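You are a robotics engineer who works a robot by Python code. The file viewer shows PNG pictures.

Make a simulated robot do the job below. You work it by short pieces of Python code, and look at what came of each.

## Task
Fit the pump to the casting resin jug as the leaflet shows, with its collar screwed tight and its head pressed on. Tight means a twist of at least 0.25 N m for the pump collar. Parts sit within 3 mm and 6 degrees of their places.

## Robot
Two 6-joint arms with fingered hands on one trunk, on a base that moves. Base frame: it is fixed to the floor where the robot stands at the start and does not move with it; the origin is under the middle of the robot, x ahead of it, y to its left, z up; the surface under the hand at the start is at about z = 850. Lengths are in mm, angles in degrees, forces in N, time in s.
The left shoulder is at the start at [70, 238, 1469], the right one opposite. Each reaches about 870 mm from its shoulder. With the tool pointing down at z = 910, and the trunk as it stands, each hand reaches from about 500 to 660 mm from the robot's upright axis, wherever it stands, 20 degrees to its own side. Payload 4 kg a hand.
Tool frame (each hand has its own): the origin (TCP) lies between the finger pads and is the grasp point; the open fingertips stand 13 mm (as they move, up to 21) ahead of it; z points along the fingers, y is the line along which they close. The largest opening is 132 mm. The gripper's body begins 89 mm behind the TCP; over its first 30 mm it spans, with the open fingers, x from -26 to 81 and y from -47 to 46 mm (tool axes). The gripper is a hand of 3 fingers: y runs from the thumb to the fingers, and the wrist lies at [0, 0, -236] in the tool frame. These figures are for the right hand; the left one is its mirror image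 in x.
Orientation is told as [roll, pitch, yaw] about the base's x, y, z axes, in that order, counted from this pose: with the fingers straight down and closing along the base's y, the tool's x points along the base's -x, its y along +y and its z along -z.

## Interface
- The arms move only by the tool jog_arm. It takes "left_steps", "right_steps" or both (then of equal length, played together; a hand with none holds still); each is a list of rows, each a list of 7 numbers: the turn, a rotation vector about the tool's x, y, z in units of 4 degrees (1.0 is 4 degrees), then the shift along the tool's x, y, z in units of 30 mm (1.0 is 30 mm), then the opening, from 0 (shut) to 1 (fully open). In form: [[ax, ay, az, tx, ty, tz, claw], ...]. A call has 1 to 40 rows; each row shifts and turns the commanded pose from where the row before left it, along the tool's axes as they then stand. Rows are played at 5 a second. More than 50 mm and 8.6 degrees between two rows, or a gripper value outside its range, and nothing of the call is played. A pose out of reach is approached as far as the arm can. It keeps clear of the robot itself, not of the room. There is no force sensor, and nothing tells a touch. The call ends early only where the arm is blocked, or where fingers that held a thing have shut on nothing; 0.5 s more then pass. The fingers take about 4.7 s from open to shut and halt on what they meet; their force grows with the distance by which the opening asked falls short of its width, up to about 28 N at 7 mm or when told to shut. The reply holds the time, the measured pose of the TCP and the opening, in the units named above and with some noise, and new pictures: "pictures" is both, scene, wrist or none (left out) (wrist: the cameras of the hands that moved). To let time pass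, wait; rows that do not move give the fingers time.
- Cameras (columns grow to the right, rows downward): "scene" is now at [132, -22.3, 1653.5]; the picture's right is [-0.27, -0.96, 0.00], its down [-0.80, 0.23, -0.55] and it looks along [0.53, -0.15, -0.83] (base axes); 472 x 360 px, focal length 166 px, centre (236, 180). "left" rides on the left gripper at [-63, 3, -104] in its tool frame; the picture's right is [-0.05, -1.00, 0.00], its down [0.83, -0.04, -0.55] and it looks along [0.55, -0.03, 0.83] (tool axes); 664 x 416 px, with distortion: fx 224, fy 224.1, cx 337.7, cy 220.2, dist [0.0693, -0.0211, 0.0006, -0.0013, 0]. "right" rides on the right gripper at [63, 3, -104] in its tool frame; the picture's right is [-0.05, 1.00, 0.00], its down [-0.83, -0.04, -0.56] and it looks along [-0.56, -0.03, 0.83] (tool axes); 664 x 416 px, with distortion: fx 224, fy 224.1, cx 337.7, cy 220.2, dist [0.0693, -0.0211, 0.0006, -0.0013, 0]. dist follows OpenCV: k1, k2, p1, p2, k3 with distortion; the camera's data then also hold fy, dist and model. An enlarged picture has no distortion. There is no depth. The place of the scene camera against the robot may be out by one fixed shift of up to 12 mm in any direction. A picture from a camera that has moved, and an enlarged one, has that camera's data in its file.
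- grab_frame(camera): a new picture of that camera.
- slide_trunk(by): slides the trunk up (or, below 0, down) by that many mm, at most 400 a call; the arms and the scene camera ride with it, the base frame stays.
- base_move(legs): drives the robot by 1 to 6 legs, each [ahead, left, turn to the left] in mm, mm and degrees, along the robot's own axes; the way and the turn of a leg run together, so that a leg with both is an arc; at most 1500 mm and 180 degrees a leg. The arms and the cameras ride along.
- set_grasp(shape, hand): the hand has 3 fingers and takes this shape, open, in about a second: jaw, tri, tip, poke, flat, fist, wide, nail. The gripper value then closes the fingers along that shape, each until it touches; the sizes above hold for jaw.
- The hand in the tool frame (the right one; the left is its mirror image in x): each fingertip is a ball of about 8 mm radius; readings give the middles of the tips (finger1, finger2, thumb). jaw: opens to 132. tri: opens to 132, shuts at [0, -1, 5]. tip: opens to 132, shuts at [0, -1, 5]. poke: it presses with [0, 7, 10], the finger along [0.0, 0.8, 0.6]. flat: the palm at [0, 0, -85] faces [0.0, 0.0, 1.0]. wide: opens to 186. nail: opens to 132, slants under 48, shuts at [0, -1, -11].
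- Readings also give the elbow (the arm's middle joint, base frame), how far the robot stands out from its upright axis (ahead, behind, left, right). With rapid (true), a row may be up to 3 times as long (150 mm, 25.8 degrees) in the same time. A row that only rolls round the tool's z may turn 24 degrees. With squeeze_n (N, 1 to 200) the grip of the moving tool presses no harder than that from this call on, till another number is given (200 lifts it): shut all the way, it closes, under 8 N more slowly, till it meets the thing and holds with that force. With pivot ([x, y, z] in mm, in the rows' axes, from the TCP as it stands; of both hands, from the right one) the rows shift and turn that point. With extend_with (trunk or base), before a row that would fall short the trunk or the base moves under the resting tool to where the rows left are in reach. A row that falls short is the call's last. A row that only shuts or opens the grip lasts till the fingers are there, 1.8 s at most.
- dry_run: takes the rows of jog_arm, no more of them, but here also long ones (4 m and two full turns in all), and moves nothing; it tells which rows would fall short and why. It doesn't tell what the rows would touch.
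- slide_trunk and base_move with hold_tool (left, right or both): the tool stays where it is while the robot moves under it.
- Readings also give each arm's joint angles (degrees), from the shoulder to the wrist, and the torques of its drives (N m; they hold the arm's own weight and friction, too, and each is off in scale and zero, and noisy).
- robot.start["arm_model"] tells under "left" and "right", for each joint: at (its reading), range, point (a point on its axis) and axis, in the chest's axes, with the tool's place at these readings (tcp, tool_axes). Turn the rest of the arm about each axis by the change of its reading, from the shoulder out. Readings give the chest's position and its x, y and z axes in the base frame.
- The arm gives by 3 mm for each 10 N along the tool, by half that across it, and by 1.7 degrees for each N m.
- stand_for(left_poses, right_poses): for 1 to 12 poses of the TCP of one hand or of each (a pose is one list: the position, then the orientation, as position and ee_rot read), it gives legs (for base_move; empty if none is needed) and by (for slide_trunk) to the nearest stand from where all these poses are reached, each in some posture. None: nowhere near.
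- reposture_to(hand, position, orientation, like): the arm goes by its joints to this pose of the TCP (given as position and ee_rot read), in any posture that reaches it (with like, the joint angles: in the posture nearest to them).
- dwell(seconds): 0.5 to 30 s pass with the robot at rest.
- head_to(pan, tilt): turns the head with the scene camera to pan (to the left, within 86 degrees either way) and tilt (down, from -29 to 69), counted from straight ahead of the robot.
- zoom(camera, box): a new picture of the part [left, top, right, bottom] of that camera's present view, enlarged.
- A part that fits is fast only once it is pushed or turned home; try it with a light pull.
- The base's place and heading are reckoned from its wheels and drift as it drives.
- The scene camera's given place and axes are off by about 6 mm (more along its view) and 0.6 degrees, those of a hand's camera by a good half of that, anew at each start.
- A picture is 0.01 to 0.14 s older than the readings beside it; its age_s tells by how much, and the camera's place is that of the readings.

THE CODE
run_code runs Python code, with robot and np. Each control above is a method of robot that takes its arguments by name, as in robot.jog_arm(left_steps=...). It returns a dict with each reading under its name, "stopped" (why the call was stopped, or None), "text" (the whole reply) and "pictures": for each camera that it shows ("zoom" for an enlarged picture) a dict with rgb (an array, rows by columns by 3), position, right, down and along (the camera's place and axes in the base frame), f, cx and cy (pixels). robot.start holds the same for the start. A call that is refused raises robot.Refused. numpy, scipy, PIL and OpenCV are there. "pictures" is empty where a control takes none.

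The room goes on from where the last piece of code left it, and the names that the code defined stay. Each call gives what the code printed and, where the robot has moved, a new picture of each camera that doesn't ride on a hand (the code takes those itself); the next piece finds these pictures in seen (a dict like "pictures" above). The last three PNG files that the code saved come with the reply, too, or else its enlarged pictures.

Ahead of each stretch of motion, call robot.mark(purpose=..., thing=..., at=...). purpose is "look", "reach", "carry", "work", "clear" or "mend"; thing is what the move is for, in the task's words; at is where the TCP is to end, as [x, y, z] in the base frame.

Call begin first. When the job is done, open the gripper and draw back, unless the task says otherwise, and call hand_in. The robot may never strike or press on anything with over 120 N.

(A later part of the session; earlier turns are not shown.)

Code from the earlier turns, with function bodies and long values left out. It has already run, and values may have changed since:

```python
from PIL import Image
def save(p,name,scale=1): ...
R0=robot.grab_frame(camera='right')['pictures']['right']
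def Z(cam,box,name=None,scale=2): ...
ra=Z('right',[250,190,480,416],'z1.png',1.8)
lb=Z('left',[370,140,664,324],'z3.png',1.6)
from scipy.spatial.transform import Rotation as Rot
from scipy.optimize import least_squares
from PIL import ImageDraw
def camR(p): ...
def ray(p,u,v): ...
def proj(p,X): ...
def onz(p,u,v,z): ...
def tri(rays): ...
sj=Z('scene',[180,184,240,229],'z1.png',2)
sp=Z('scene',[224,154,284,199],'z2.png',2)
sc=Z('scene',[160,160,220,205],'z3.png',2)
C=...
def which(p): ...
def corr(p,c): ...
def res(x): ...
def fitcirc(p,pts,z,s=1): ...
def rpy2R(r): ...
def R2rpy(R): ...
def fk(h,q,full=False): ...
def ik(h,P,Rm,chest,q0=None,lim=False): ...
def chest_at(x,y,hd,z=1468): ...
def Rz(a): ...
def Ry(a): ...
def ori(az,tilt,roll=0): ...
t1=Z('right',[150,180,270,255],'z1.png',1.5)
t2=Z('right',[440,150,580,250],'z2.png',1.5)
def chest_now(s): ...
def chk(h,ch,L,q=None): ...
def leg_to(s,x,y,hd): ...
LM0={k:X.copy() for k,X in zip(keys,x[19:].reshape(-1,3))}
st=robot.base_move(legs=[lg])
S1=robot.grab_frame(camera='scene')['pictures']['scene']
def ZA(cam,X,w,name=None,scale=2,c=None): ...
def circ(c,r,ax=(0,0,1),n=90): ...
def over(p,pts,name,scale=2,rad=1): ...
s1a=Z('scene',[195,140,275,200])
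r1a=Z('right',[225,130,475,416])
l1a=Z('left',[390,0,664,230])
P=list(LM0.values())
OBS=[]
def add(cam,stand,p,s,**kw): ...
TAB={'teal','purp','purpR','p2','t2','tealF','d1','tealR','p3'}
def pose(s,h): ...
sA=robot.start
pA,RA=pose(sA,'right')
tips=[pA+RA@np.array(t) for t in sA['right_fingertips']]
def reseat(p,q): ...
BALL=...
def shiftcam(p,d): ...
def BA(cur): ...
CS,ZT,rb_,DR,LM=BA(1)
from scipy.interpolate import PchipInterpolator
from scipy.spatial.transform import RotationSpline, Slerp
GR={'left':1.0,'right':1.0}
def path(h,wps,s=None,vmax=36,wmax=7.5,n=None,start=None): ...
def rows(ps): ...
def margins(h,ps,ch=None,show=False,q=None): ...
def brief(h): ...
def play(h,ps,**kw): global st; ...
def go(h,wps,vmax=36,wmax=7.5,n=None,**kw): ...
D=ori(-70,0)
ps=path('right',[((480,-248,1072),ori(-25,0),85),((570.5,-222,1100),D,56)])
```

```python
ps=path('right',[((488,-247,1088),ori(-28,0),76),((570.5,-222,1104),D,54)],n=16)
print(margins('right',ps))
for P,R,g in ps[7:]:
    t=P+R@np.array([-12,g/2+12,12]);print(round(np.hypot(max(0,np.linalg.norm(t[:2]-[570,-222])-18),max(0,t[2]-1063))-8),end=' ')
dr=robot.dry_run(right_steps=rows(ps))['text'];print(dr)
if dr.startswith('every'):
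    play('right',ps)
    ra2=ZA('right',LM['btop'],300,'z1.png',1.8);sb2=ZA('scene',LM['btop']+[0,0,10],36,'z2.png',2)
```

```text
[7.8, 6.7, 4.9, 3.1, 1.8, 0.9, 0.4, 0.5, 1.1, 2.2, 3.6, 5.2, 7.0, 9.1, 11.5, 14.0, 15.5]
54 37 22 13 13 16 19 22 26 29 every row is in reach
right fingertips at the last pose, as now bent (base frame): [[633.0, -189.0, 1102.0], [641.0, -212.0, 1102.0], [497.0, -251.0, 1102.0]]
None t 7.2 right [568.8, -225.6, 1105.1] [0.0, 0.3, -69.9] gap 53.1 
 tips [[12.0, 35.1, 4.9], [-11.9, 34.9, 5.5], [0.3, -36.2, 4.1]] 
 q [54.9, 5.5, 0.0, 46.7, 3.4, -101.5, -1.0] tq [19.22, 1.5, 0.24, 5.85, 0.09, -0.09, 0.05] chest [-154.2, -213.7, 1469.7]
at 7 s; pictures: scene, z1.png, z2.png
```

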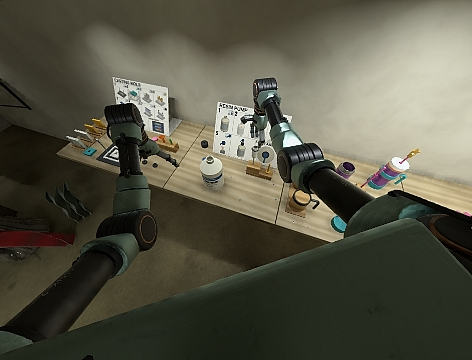

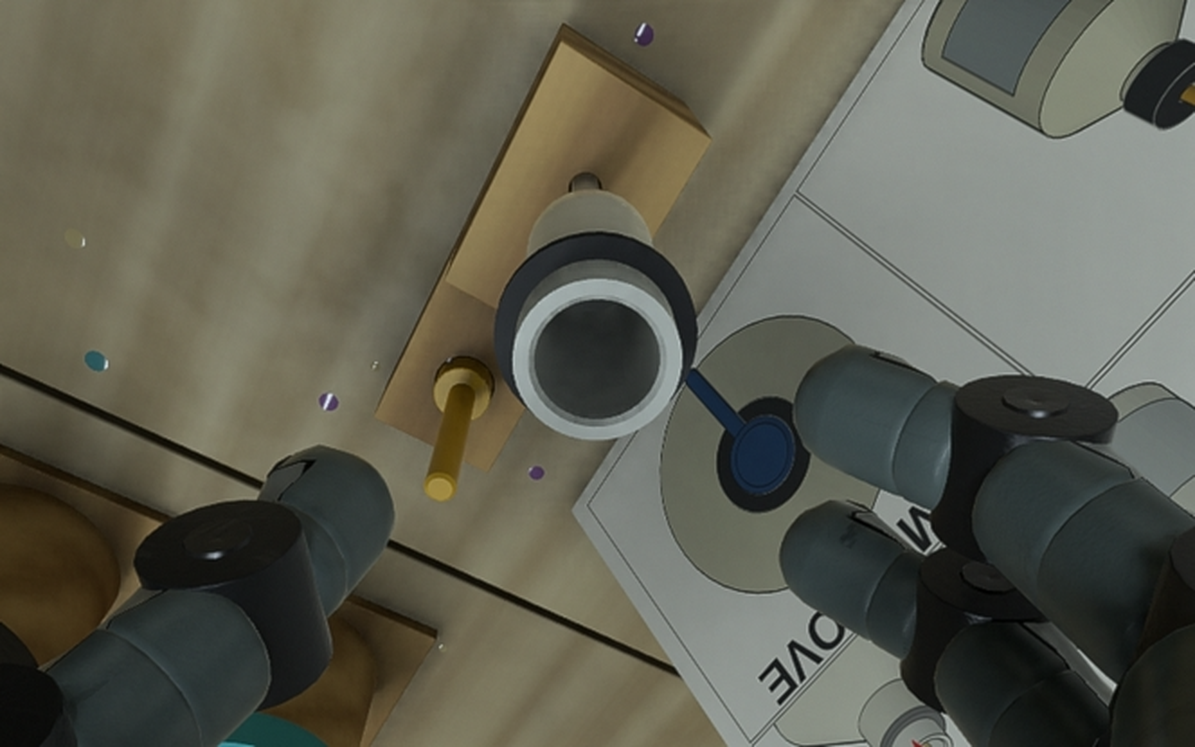

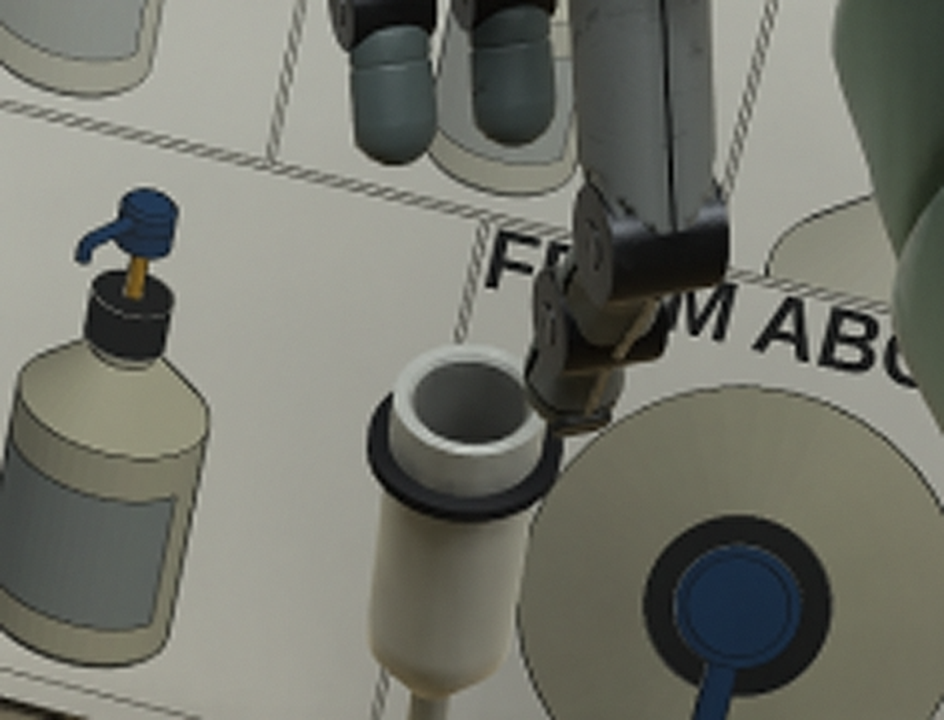

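```python
from scipy.ndimage import map_coordinates,gaussian_filter
add('R',1,ra2,1.8,btop=(598,360),ptop=(440,487.5),purpR=(329,401.5),tealR=(95.5,361),purp=(644,34),FL=(561,39),BL=(711,135),FR=(446,281),lowFR=(376,420))
add('S',1,sb2,2,btop=(471,400.5))
def tipsw(h):
    P,R=pose(st,h);return [P+R@np.array(t) for t in st[h+'_fingertips']]
tw=tipsw('right')
BALL+=[('R',ra2,tw[0],np.array([(850,345),(820,359),(800,381),(793,408),(800,435)])/1.8),('R',ra2,tw[1],np.array([(835,501),(806,511),(786,531),(779,555),(786,579)])/1.8),('R',ra2,tw[2],np.array([(322,445),(357,456),(383,477),(394,510)])/1.8),
('S',sb2,tw[0],np.array([(354,130),(367,155),(394,165),(422,154),(435,128)])/2),('S',sb2,tw[1],np.array([(472,108),(485,135),(513,146),(541,135),(554,108)])/2)]
CS,ZT,rb_,DR,LM=BA(1)
print(CS,ZT,rb_,DR)
for k in('neck','btop','tube','ptop','col','head'):print(k,LM[k])
q=corr(ra2,CS['R'])
c=fitcirc(q,[(513,358),(683,358),(598,278),(598,440),(538,301),(658,301),(538,415),(657,416)],LM['btop'][2],1.8);print('ring',c)
for z in (1046,1048,1050,1052):print('flange',z,fitcirc(q,[(495,332),(697,332),(596,233),(525,262),(668,263)],z,1.8),fitcirc(q,[(596,259),(540,281),(652,281),(520,312),(675,314)],z,1.8))
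```

```text
rms 0.6344905591214188 2.8904267790556855 [-0.2  -0.18  0.4   0.16  0.78  1.26 -0.94 -0.9  -0.64 -0.15  0.06  0.09 -0.56 -1.01 -1.01 -0.85]
{'S': array([ 9.38, -2.02, -0.81,  0.07,  0.26,  0.33]), 'L': array([ 1.92,  2.38,  2.55, -0.16,  0.24, -0.02]), 'R': array([-3.26, -0.52,  1.52, -0.37,  0.22, -0.17])} 849.5879918408483 7.919537516692883 {1: array([0., 0., 0.]), 0: array([-1.06, -2.94, -0.37])}
neck [ 474.62  -11.41 1054.52]
btop [ 570.   -221.88 1059.47]
tube [ 569.84 -221.83  924.66]
ptop [ 550.57 -309.53  964.71]
col [756.19 106.89 875.14]
head [617.3   72.81 874.89]
ring [ 570.15 -222.29   14.66]
flange 1046 [ 570.19 -222.67   18.69] [ 570.58 -223.54   15.2 ]
flange 1048 [ 569.91 -221.99   18.46] [ 570.29 -222.85   15.01]
flange 1050 [ 569.63 -221.31   18.23] [ 570.01 -222.16   14.82]
flange 1052 [ 569.36 -220.63   18.  ] [ 569.73 -221.47   14.64]
at 7 s; pictures: none, as the robot has not moved
```

```python
robot.mark(purpose='reach',thing='pump body',at=[569,-222.5,1061])
go('right',[((569,-222.5,1078),D,48),((569,-222.5,1061.0),D,42)],vmax=16)
def grip(h,g,sq=None,n=1):
    global st
    kw={} if sq is None else dict(squeeze_n=sq)
    st=robot.jog_arm(**{h+'_steps':[[0,0,0,0,0,0,g/132]]*n},**kw);GR[h]=g/132;brief(h)
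ra3=ZA('right',LM['btop'],220);q=corr(ra3,CS['R'])
over(q,[circ([570.1,-222.2,1059.5],14.7)]+tipsw('right'),'z1.png',1.6)
sb3=ZA('scene',LM['btop'],30,'z2.png',2)
```

```text
None t 8.7 right [567.8, -222.3, 1061.5] [0.2, -0.4, -70.0] gap 41.0 
 tips [[11.8, 28.6, 4.2], [-12.0, 29.0, 4.9], [0.3, -31.5, 3.5]] 
 q [54.3, 4.7, 0.0, 40.0, 2.4, -94.0, -0.9] tq [19.09, 1.91, 0.28, 5.84, 0.07, -0.08, 0.01] chest [-154.2, -213.7, 1469.7]
at 9 s; pictures: scene, z1.png, z2.png
```

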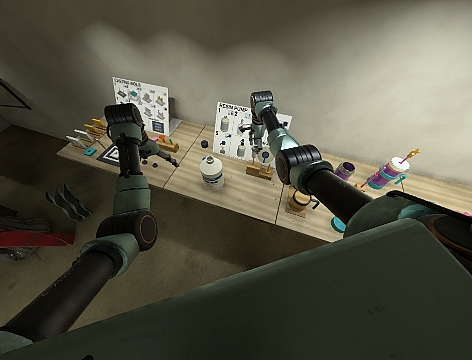

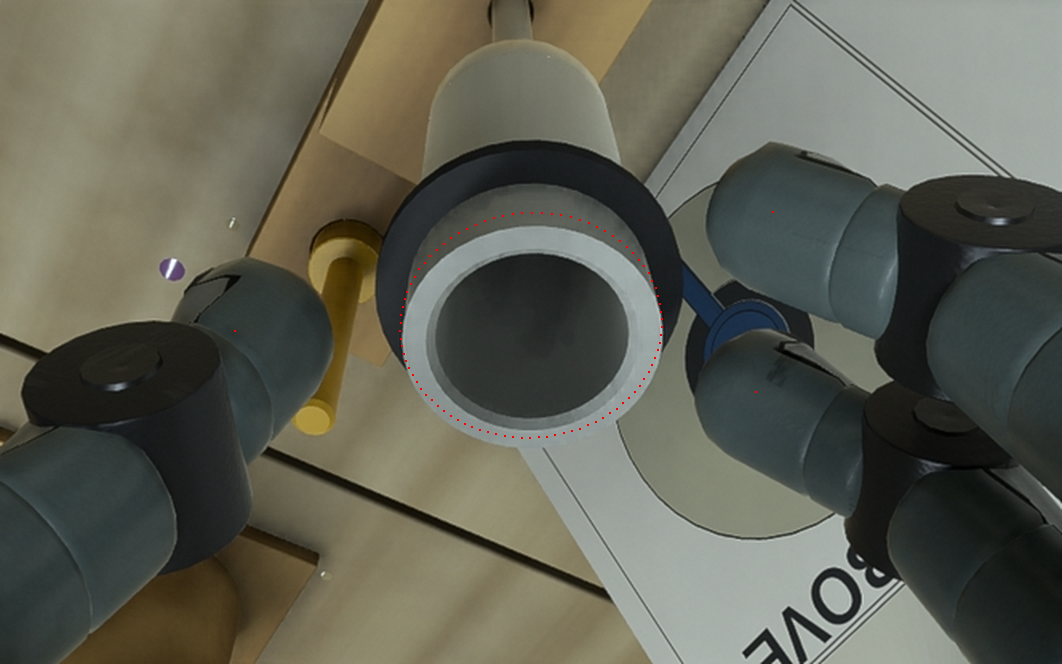

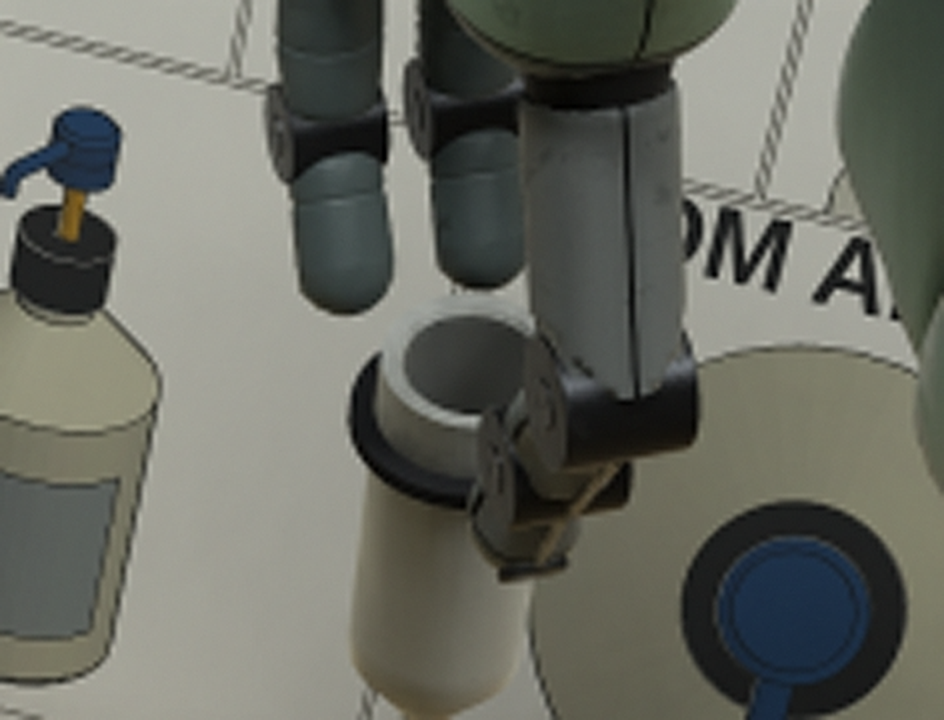

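```python
X,e=tri([ray(corr(ra3,CS['R']),532/1.6,337/1.6),ray(corr(sb3,CS['S']),475/2,363/2)])
P,R=pose(st,'right');print(X,e,R.T@(X-P), proj(corr(sb3,CS['S']),tipsw('right'))*2)
```

```text
[ 570.26 -222.68 1058.99] [0.23, 0.23] [-1.18  2.18  2.52] [[348.71 266.4 ]
 [490.36 242.65]
 [530.77 523.69]]
at 9 s; pictures: none, as the robot has not moved
```

```python
st=robot.jog_arm(right_steps=[[0,0,0,-1.1/30,1.4/30,1.6/30,35/132],[0,0,0,0,0,0,16/132]],squeeze_n=16);GR['right']=16/132;brief('right')
ra3=ZA('right',LM['btop'],220,'z1.png',1.6)
sb3=ZA('scene',LM['btop']-[0,0,50],50,'z2.png',2)
```

```text
None t 10.6 right [569.1, -222.1, 1060.3] [0.4, -0.4, -70.0] gap 23.5 
 tips [[12.3, 19.0, 4.7], [-11.8, 19.2, 5.0], [0.0, -19.5, 4.3]] 
 q [54.1, 4.8, 0.0, 40.1, 2.4, -93.7, -0.9] tq [18.86, 0.91, 0.23, 5.69, 0.05, -0.39, 0.04] chest [-153.9, -213.7, 1469.7]
at 11 s; pictures: scene, z1.png, z2.png
```

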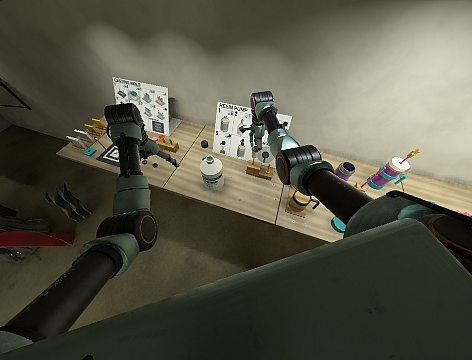

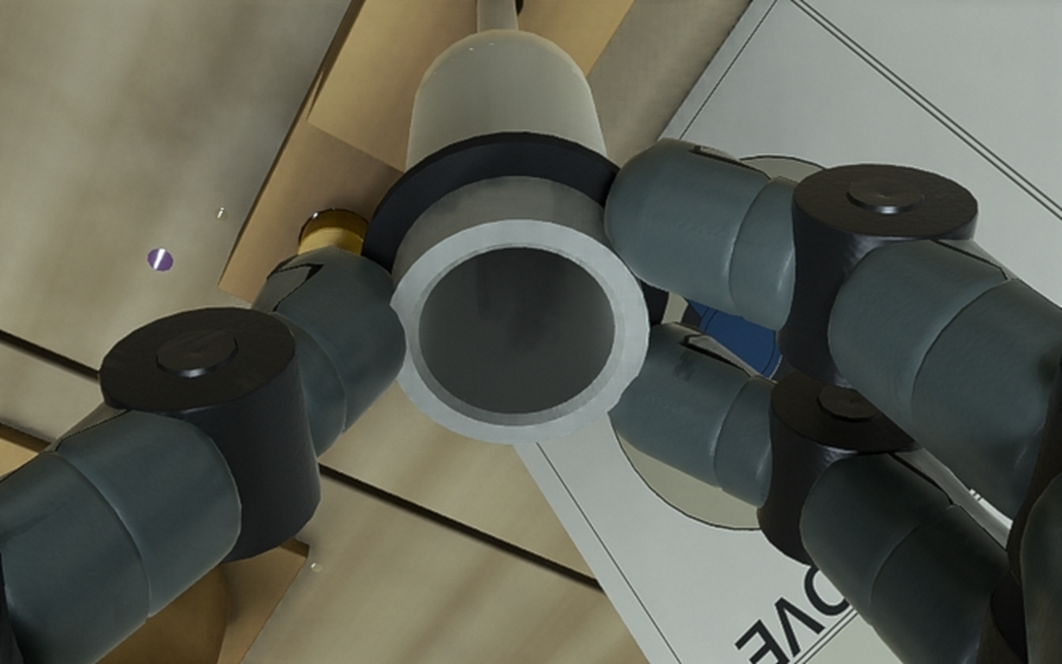

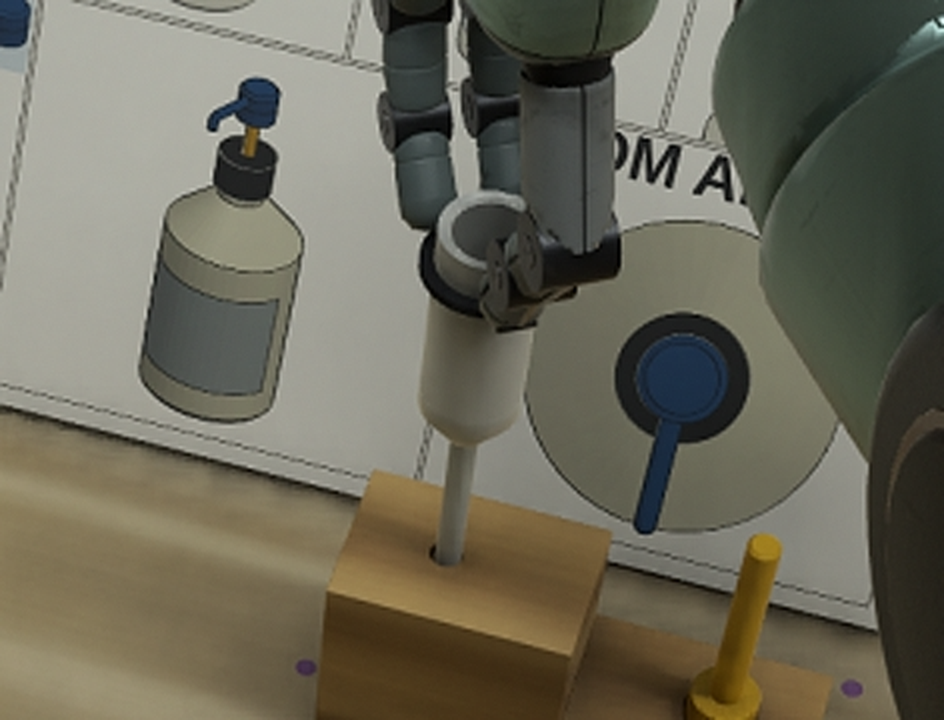

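```python
robot.mark(purpose='carry',thing='pump body',at=[474.6,-11.4,1070])
P,R=pose(st,'right')
go('right',[(P+[0,0,95],None,None)],vmax=20)
ra4=ZA('right',P+[0,0,0],340,'z1.png',1.6)
sb4=ZA('scene',P+[0,0,-5],66,'z2.png',2)
```

```text
None t 13.2 right [570.6, -222.9, 1155.5] [-0.1, -0.2, -70.1] gap 23.1 
 tips [[12.3, 19.0, 4.7], [-11.8, 19.2, 5.0], [0.0, -19.2, 3.1]] 
 q [57.9, 5.2, 0.0, 50.1, 2.7, -107.9, -0.9] tq [19.91, 1.59, 0.37, 5.29, 0.01, 0.12, 0.02] chest [-154.1, -213.8, 1469.7]
at 13 s; pictures: scene, z1.png, z2.png
```

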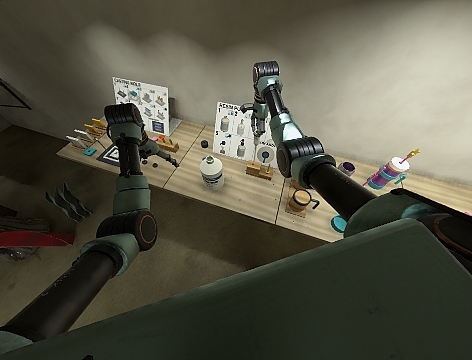

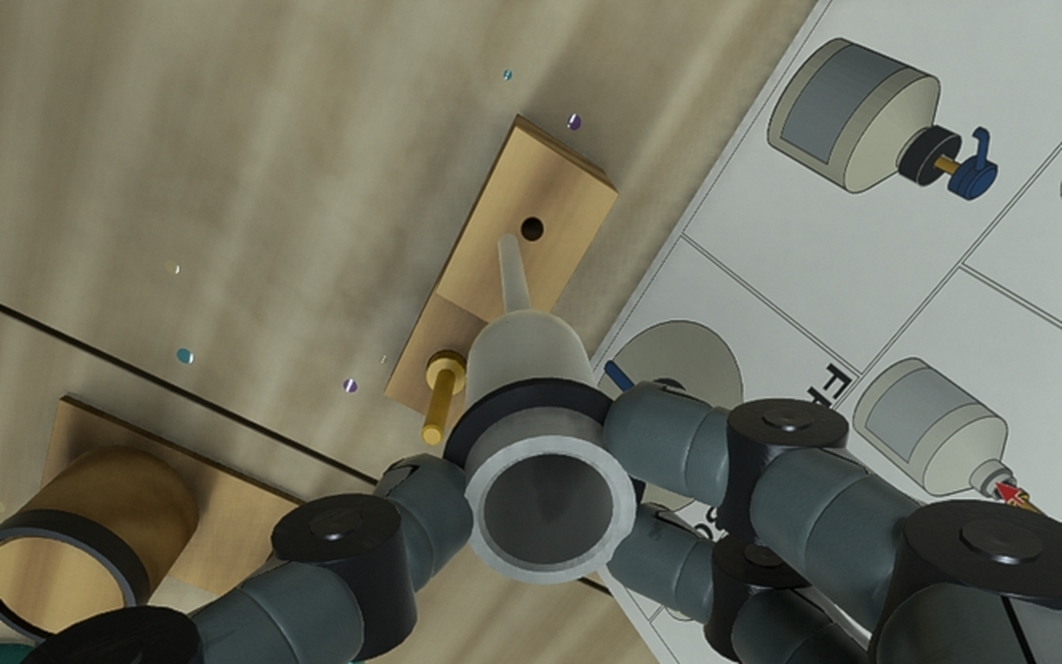

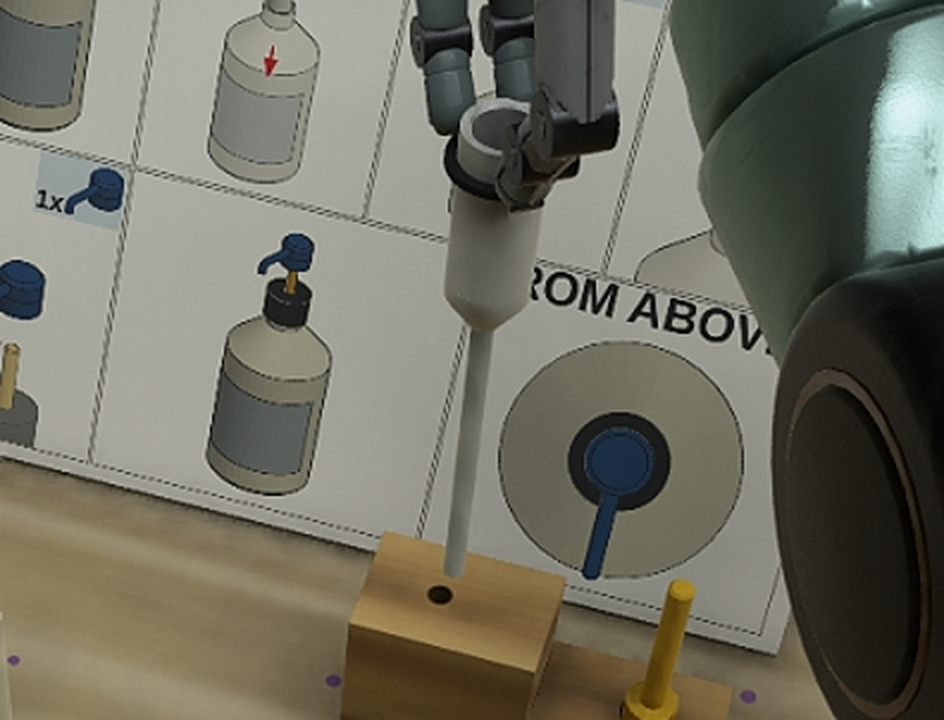

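```python
P,R=pose(st,'right');qa=corr(ra4,CS['R']);qs=corr(sb4,CS['S'])
Xt,e=tri([ray(qa,508/1.6,243/1.6),ray(qs,454/2,570/2)]);bt=R.T@(Xt-P);print(Xt,e,bt)
Xr,e=tri([ray(qa,550/1.6,509/1.6),ray(qs,499/2,126/2)]);br=R.T@(Xr-P);print(Xr,e,br)
bax=(bt-br)/np.linalg.norm(bt-br);print(np.degrees(bax),np.linalg.norm(bt-br))
ln=Z('left',[560,50,664,150],'z1.png',1.6);sn=ZA('scene',LM['neck'],28,'z2.png',2)
```

```text
[ 561.69 -225.64  950.66] [0.08, 0.08] [  1.18  -8.95 204.85]
[ 571.43 -221.21 1155.86] [1.01, 1.01] [ 1.31  1.36 -0.37]
[-0.04 -2.87 57.22] 205.48168181527802
at 13 s; pictures: z1.png, z2.png
```

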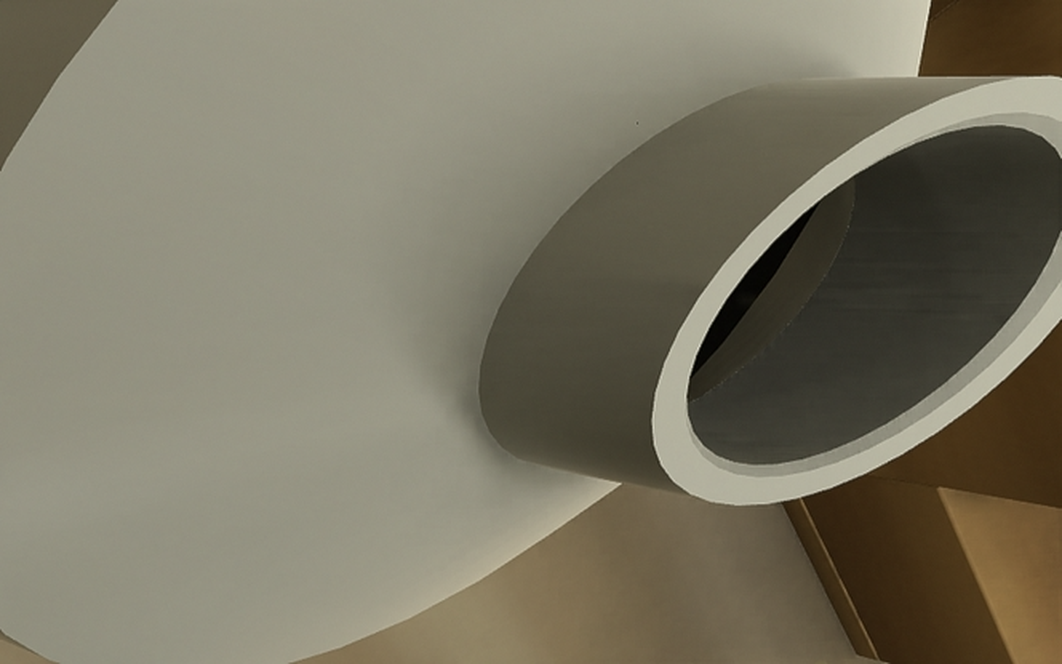

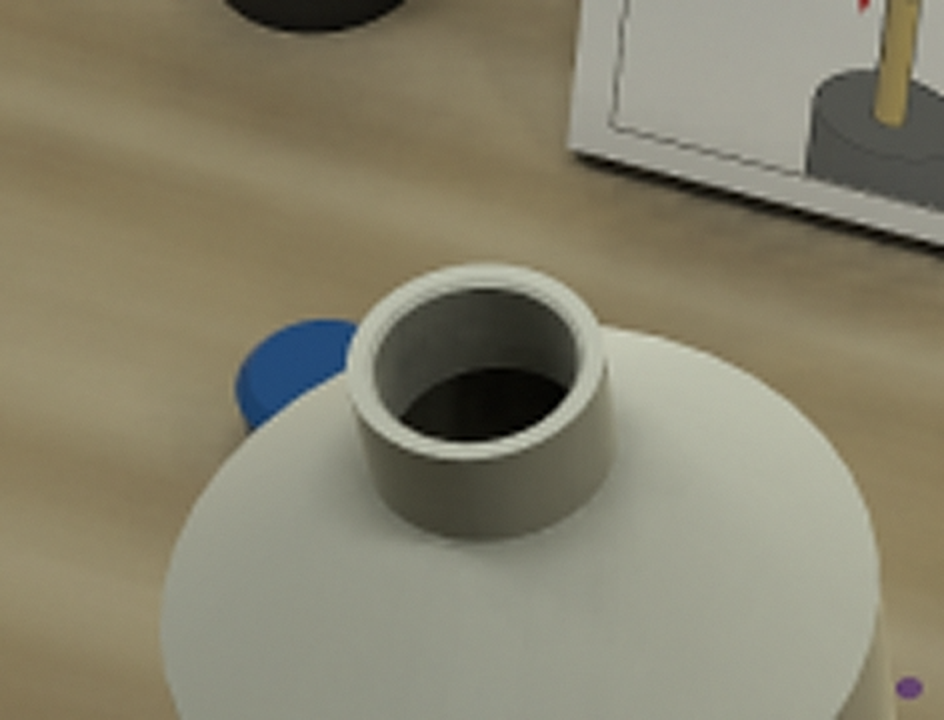

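```python
def fit3(views,x0,r=None):
    def f(x):
        out=[]
        for p,pts,s in views:
            out+=[np.linalg.norm(onz(p,u/s,v/s,x[2])[:2]-x[:2])-(x[3] if r is None else r) for u,v in pts]
        return out
    s=least_squares(f,x0);return s.x,s.fun
nk,e=fit3([(corr(ln,CS['L']),[(652,425),(745,506),(675,480),(668,345),(730,255),(830,165),(930,103),(1035,76),(870,468),(1000,379)],1.6),(corr(sn,CS['S']),[(346,368),(606,355),(485,263),(470,460)],2)],[474,-11,1055,19]);print(nk,e)
def align(Rm,ax,to=(0,0,-1)):
    a=Rm@ax;v=np.cross(a,to);return Rot.from_rotvec(v/np.linalg.norm(v)*np.arcsin(np.linalg.norm(v))).as_matrix()@Rm
Db=align(ori(-58,0),bax)
Pov=np.r_[nk[:2],nk[2]+12]-Db@bt;print(Pov)
ps=path('right',[((553,-128,1240),align(ori(-64,0),bax),None),((512,-58,1268),Db,None),(Pov,Db,None)],vmax=26)
margins('right',ps,show=True);print(robot.dry_run(right_steps=rows(ps))['text'])
```

```text
[ 471.9   -11.56 1055.4    19.23] [ 0.88  0.74  0.75  1.1   0.45 -0.41 -0.61 -1.16 -0.26 -0.97 -0.95  0.82  1.83 -2.21]
[ 471.46  -13.38 1272.44]
[ 571. -223. 1156.] [  59.    5.    0.   47.    3. -107.   -1.] 8.5
[ 570. -216. 1164.] [  60.    5.    0.   47.    2. -107.   -1.] 7.9
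[ 569. -203. 1179.] [  61.    3.    0.   47.    2. -108.   -1.] 6.9
[ 567. -186. 1196.] [  63.    2.    0.   47.    1. -109.   -1.] 5.9
[ 564. -169. 1212.] [  65.   -0.    0.   47.   -0. -110.   -1.] 5.0
[ 559. -150. 1226.] [  66.   -2.    0.   47.   -1. -111.   -0.] 4.4
[ 554. -131. 1239.] [  68.   -4.    0.   46.   -2. -111.   -0.] 4.2
[ 546. -111. 1249.] [  69.   -6.    0.   45.   -2. -111.    0.] 4.0
[ 535.  -91. 1258.] [  70.   -8.    0.   44.   -3. -112.    0.] 3.2
[ 522.  -72. 1265.] [  70.  -11.    0.   45.   -4. -113.    0.] 2.4
[ 509.  -53. 1269.] [  70.  -13.    0.   45.   -5. -113.    1.] 1.8
[ 493.  -35. 1271.] [  70.  -15.    0.   46.   -6. -114.    3.] 1.1
[ 479.  -21. 1272.] [  69.  -18.    0.   48.   -7. -115.    4.] 0.4
[ 471.  -13. 1272.] [  69.  -19.    0.   48.   -8. -115.    5.] 0.1
every row is in reach
right fingertips at the last pose, as now bent (base frame): [[481.0, 6.0, 1269.0], [493.0, -14.0, 1269.0], [455.0, -24.0, 1269.0]]
at 13 s; pictures: scene
```

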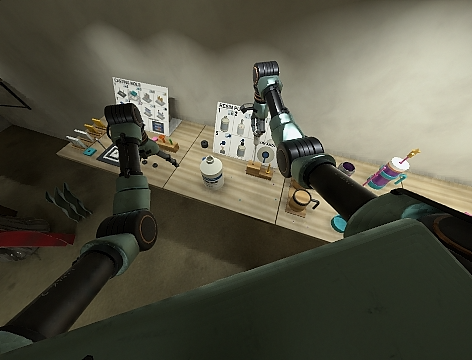

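```python
NK=np.array([473.5,-11.5,1055.5])
De=Slerp([0,1],Rot.from_matrix([ori(-58,0),Db]))(0.4).as_matrix()
Pov=NK+[0,0,12]-De@bt;print(Pov)
ps=path('right',[((553,-128,1240),ori(-64,0),None),((515,-56,1269),De,None),(Pov,De,None)],vmax=26)
print(margins('right',ps));dr=robot.dry_run(right_steps=rows(ps))['text'];print(dr)
if dr.startswith('every'):
    play('right',ps)
    ra5=ZA('right',NK+[0,0,70],200,'z1.png',1.6);sb5=ZA('scene',NK+[0,0,100],90,'z2.png',2.4);la5=Z('left',[520,20,664,170],'z3.png',1.5)
```

```text
[ 478.26   -9.98 1272.49]
[8.5, 8.0, 7.0, 6.1, 5.4, 5.1, 5.2, 5.3, 4.7, 4.1, 3.8, 3.5, 3.1, 2.9]
every row is in reach
right fingertips at the last pose, as now bent (base frame): [[487.0, 10.0, 1268.0], [500.0, -11.0, 1268.0], [461.0, -21.0, 1269.0]]
None t 16.8 right [476.4, -10.0, 1274.3] [1.5, -0.3, -58.3] gap 22.9 
 tips [[12.3, 19.0, 4.7], [-11.8, 19.2, 5.0], [0.0, -19.2, 3.1]] 
 q [71.7, -18.4, 0.0, 43.5, -6.8, -114.3, 5.6] tq [19.96, -0.79, 0.17, 5.41, 0.07, -0.01, -0.01] chest [-154.3, -213.5, 1467.2]
at 17 s; pictures: scene, z1.png, z2.png, z3.png
```

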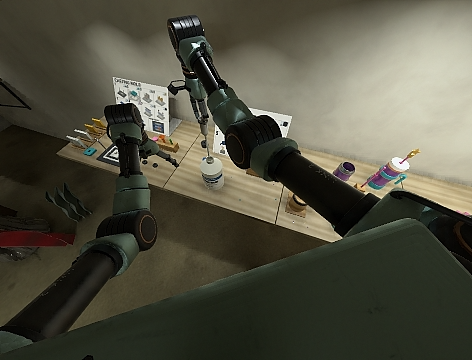

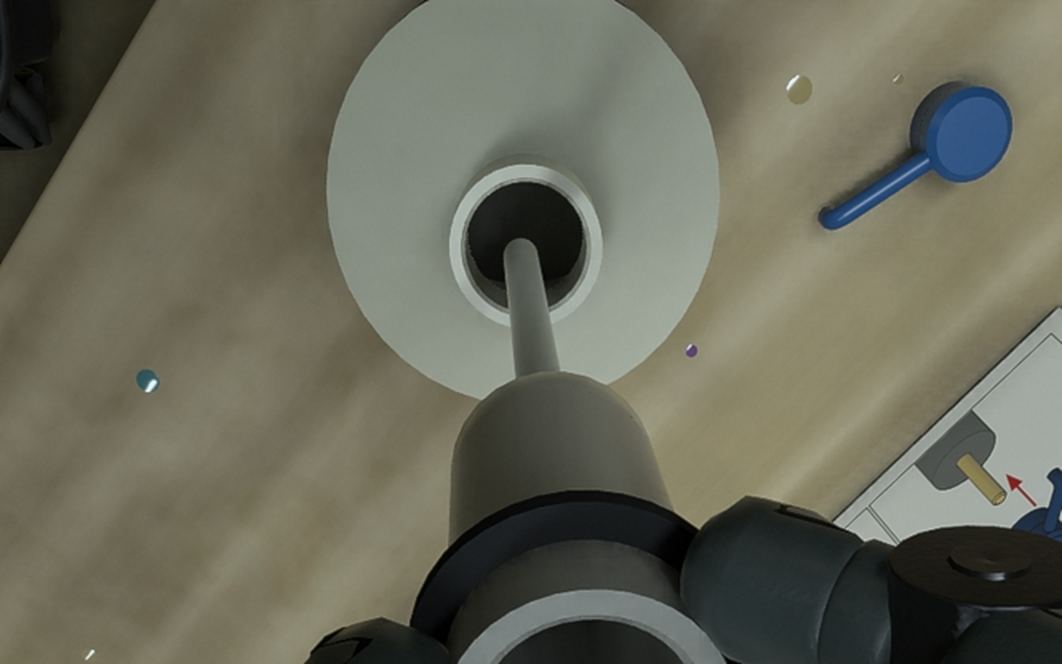

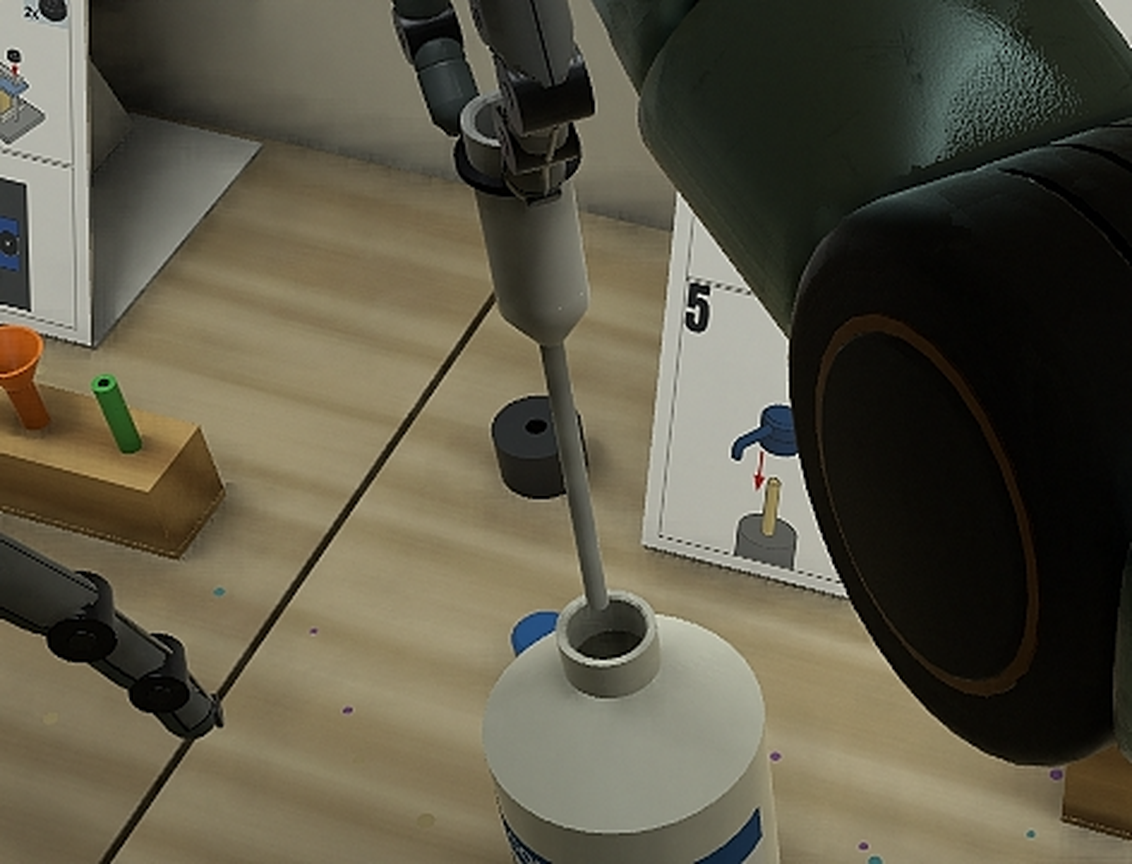

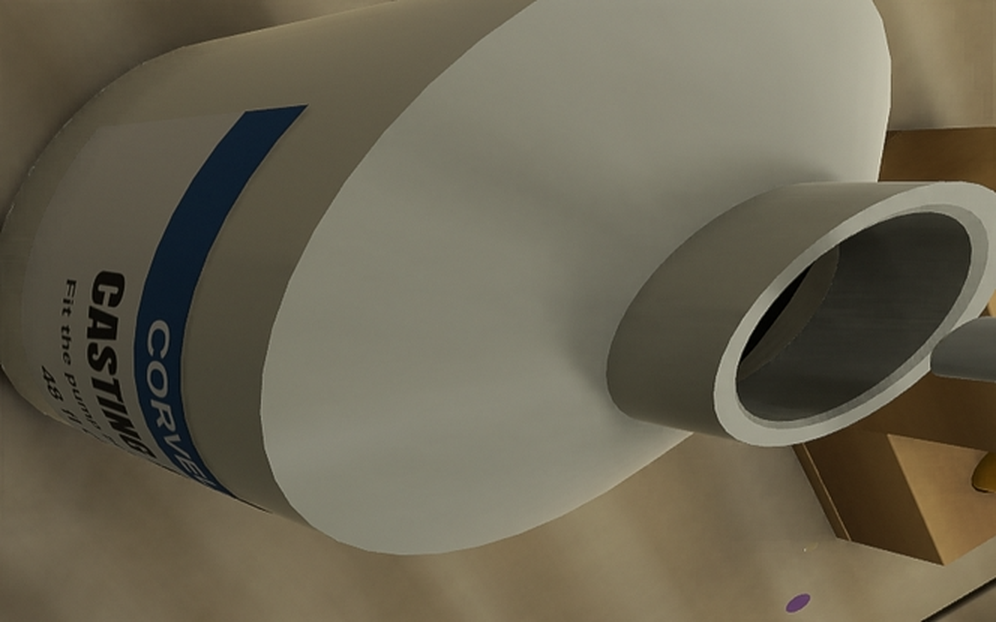

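```python
P,R=pose(st,'right');qa=corr(ra5,CS['R']);qs=corr(sb5,CS['S'])
Xn,e=tri([ray(qa,525.5/1.6,246/1.6),ray(qs,607.5/2.4,629/2.4)]);print(Xn,e)
Xt,e=tri([ray(qa,520/1.6,255/1.6),ray(qs,597/2.4,602/2.4)]);print(Xt,e,R.T@(Xt-P))
add('R',1,ra5,1.6,neck=(525.5,246),head=(969,133),tealF=(148,381),p3=(691.5,350.5),d1=(897.5,78))
add('R',1,ra4,1.6,teal=(507.5,74.5),purp=(574,121.5),tube=(532,229),purpR=(350,385.5),tealR=(185,356),ptop=(432,436),BL=(618,193),FR=(436,292),lowFR=(385,396))
add('S',1,sb4,2,ptop=(682,589.5),tube=(440,595))
NK=Xn.copy()
go('right',[(NK+[0,0,170]-Db@br,Db,None),(NK+[0,0,86]-Db@br,Db,None)],vmax=22)
ra6=ZA('right',NK+[0,0,25],150,'z1.png',1.6);sb6=ZA('scene',NK+[0,0,35],40,'z2.png',2)
```

```text
[ 473.37  -11.31 1054.21] [1.17, 1.17]
[ 471.23  -10.49 1071.92] [0.79, 0.79] [  3.36  -9.96 202.17]
None t 18.9 right [473.0, -14.1, 1139.0] [2.6, 0.2, -57.9] gap 22.9 
 tips [[12.3, 19.0, 4.7], [-11.8, 19.2, 5.0], [0.0, -19.2, 3.1]] 
 q [57.1, -18.3, 0.0, 46.0, -10.1, -101.2, 3.7] tq [19.17, -2.33, 0.09, 5.78, 0.07, 0.08, -0.05] chest [-154.3, -213.6, 1467.2]
at 19 s; pictures: scene, z1.png, z2.png
```

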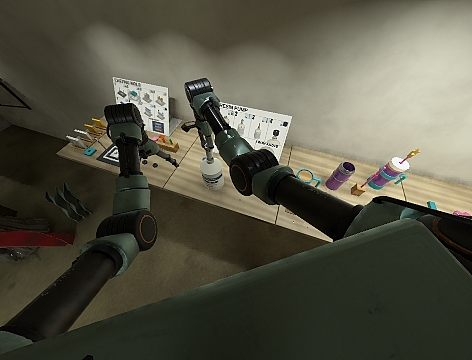

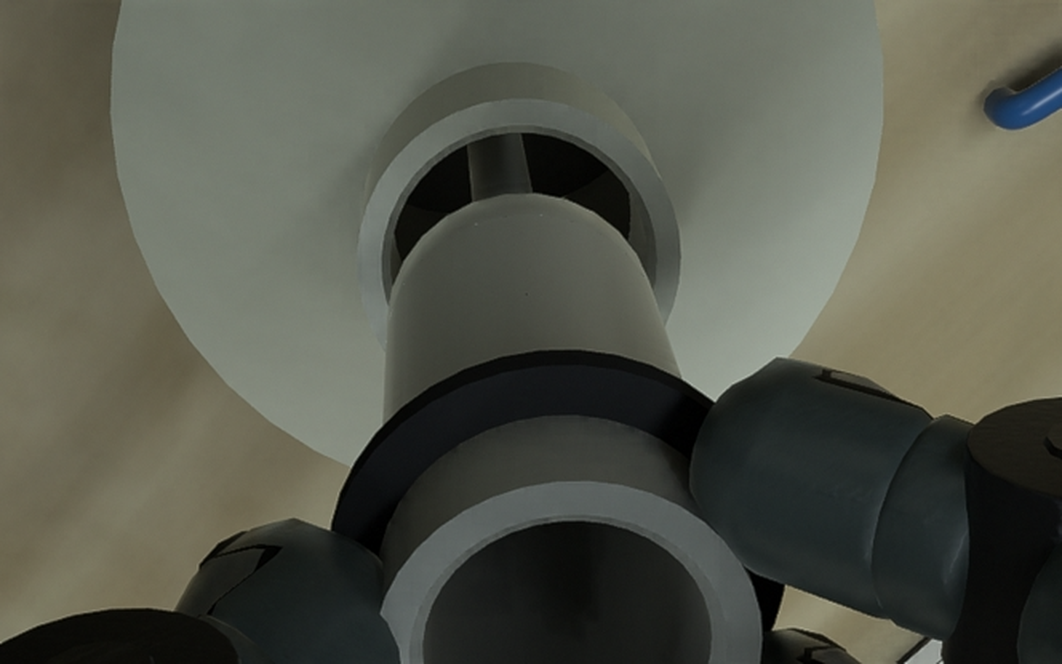

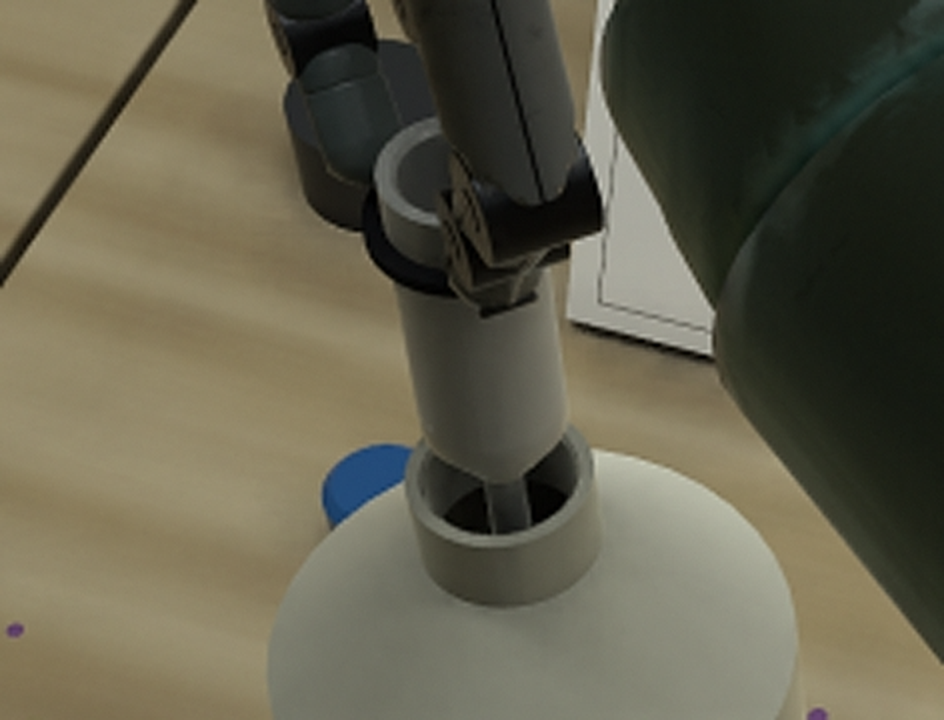

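```python
def fitaxis(groups,x0,z0,r0):
    "groups: list of (radius index,pic,pts,scale); axis x,y at z0 and slopes"
    def f(x):
        a=np.array([x[2],x[3],1.]);c=np.array([x[0],x[1],z0]);out=[]
        for i,p,pts,s in groups:
            for u,v in pts:
                o,d=ray(p,u/s,v/s);n=np.cross(a,d);out.append(abs(n@(o-c))/np.linalg.norm(n)-x[4+i])
        return out
    s=least_squares(f,np.r_[x0,0,0,r0]);return s.x[:2],np.degrees(s.x[2:4]),s.x[4:],np.abs(s.fun).max()
qa=corr(ra6,CS['R']);qs=corr(sb6,CS['S'])
nk,e=fit3([(qa,[(358,262),(681,250),(512,98),(400,150),(632,146)],1.6),(qs,[(406,482),(594,468),(500,548),(440,532),(565,524)],2)],[474,-11,1055,19]);print(nk,e)
print(fitaxis([(0,qa,[(386,360),(384,415),(662,320),(679,372)],1.6),(1,qa,[(467,150),(471,195),(522,140),(531,188)],1.6),(0,qs,[(399,295),(420,420),(553,285),(568,410)],2),(1,qs,[(487,495),(493,528),(524,490),(529,522)],2)],nk[:2],nk[2],[14,4]))
```

```text
[ 473.93  -12.3  1055.35   18.77] [-0.03  0.24  0.04  0.13 -0.22  0.1  -0.2   0.26 -0.39  0.07]
(array([473.42, -12.93]), array([ 1.13, -1.53]), array([14.39,  3.83]), np.float64(0.2554452451302911))
at 19 s; pictures: none, as the robot has not moved
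```

```python
P,R=pose(st,'right');a=-np.array([np.radians(1.0),np.radians(-1.35),1]);a/=np.linalg.norm(a)
bax=R.T@a;c=np.array([473.42,-12.93,1055.35]);top=c+a*(P[2]-c[2])/a[2];br=R.T@(top-P);print(br)
Db=align(R,bax);NK=nk[:3].copy()
ps=path('right',[(NK+[0,0,72]-Db@br,Db,None),(NK+[0,0,13]-Db@br,Db,None)],vmax=9)
dr=robot.dry_run(right_steps=rows(ps))['text'];print(dr,ps[-1][0])
if dr.startswith('every'):
    play('right',ps)
    ra7=ZA('right',NK+[0,0,5],200,'z1.png',1.6);sb7=ZA('scene',NK+[0,0,5],28,'z2.png',2);la7=Z('left',[560,50,664,150],'z3.png',1.2)
```

```text
[-1.68  1.17  0.05]
every row is in reach
right fingertips at the last pose, as now bent (base frame): [[483.0, 10.0, 1063.0], [495.0, -11.0, 1064.0], [457.0, -21.0, 1063.0]] [ 472.05  -11.5  1068.29]
None t 21.2 right [473.1, -10.5, 1070.1] [2.9, -1.3, -58.0] gap 23.0 
 tips [[12.1, 17.7, 5.8], [-12.1, 18.4, 4.8], [-0.6, -20.6, 2.9]] 
 q [57.3, -18.0, 0.0, 32.6, -11.3, -88.4, 5.9] tq [17.8, -2.56, 0.16, 4.21, 0.34, 0.41, 0.04] chest [-155.2, -215.4, 1468.6]
at 21 s; pictures: scene, z1.png, z2.png, z3.png
```

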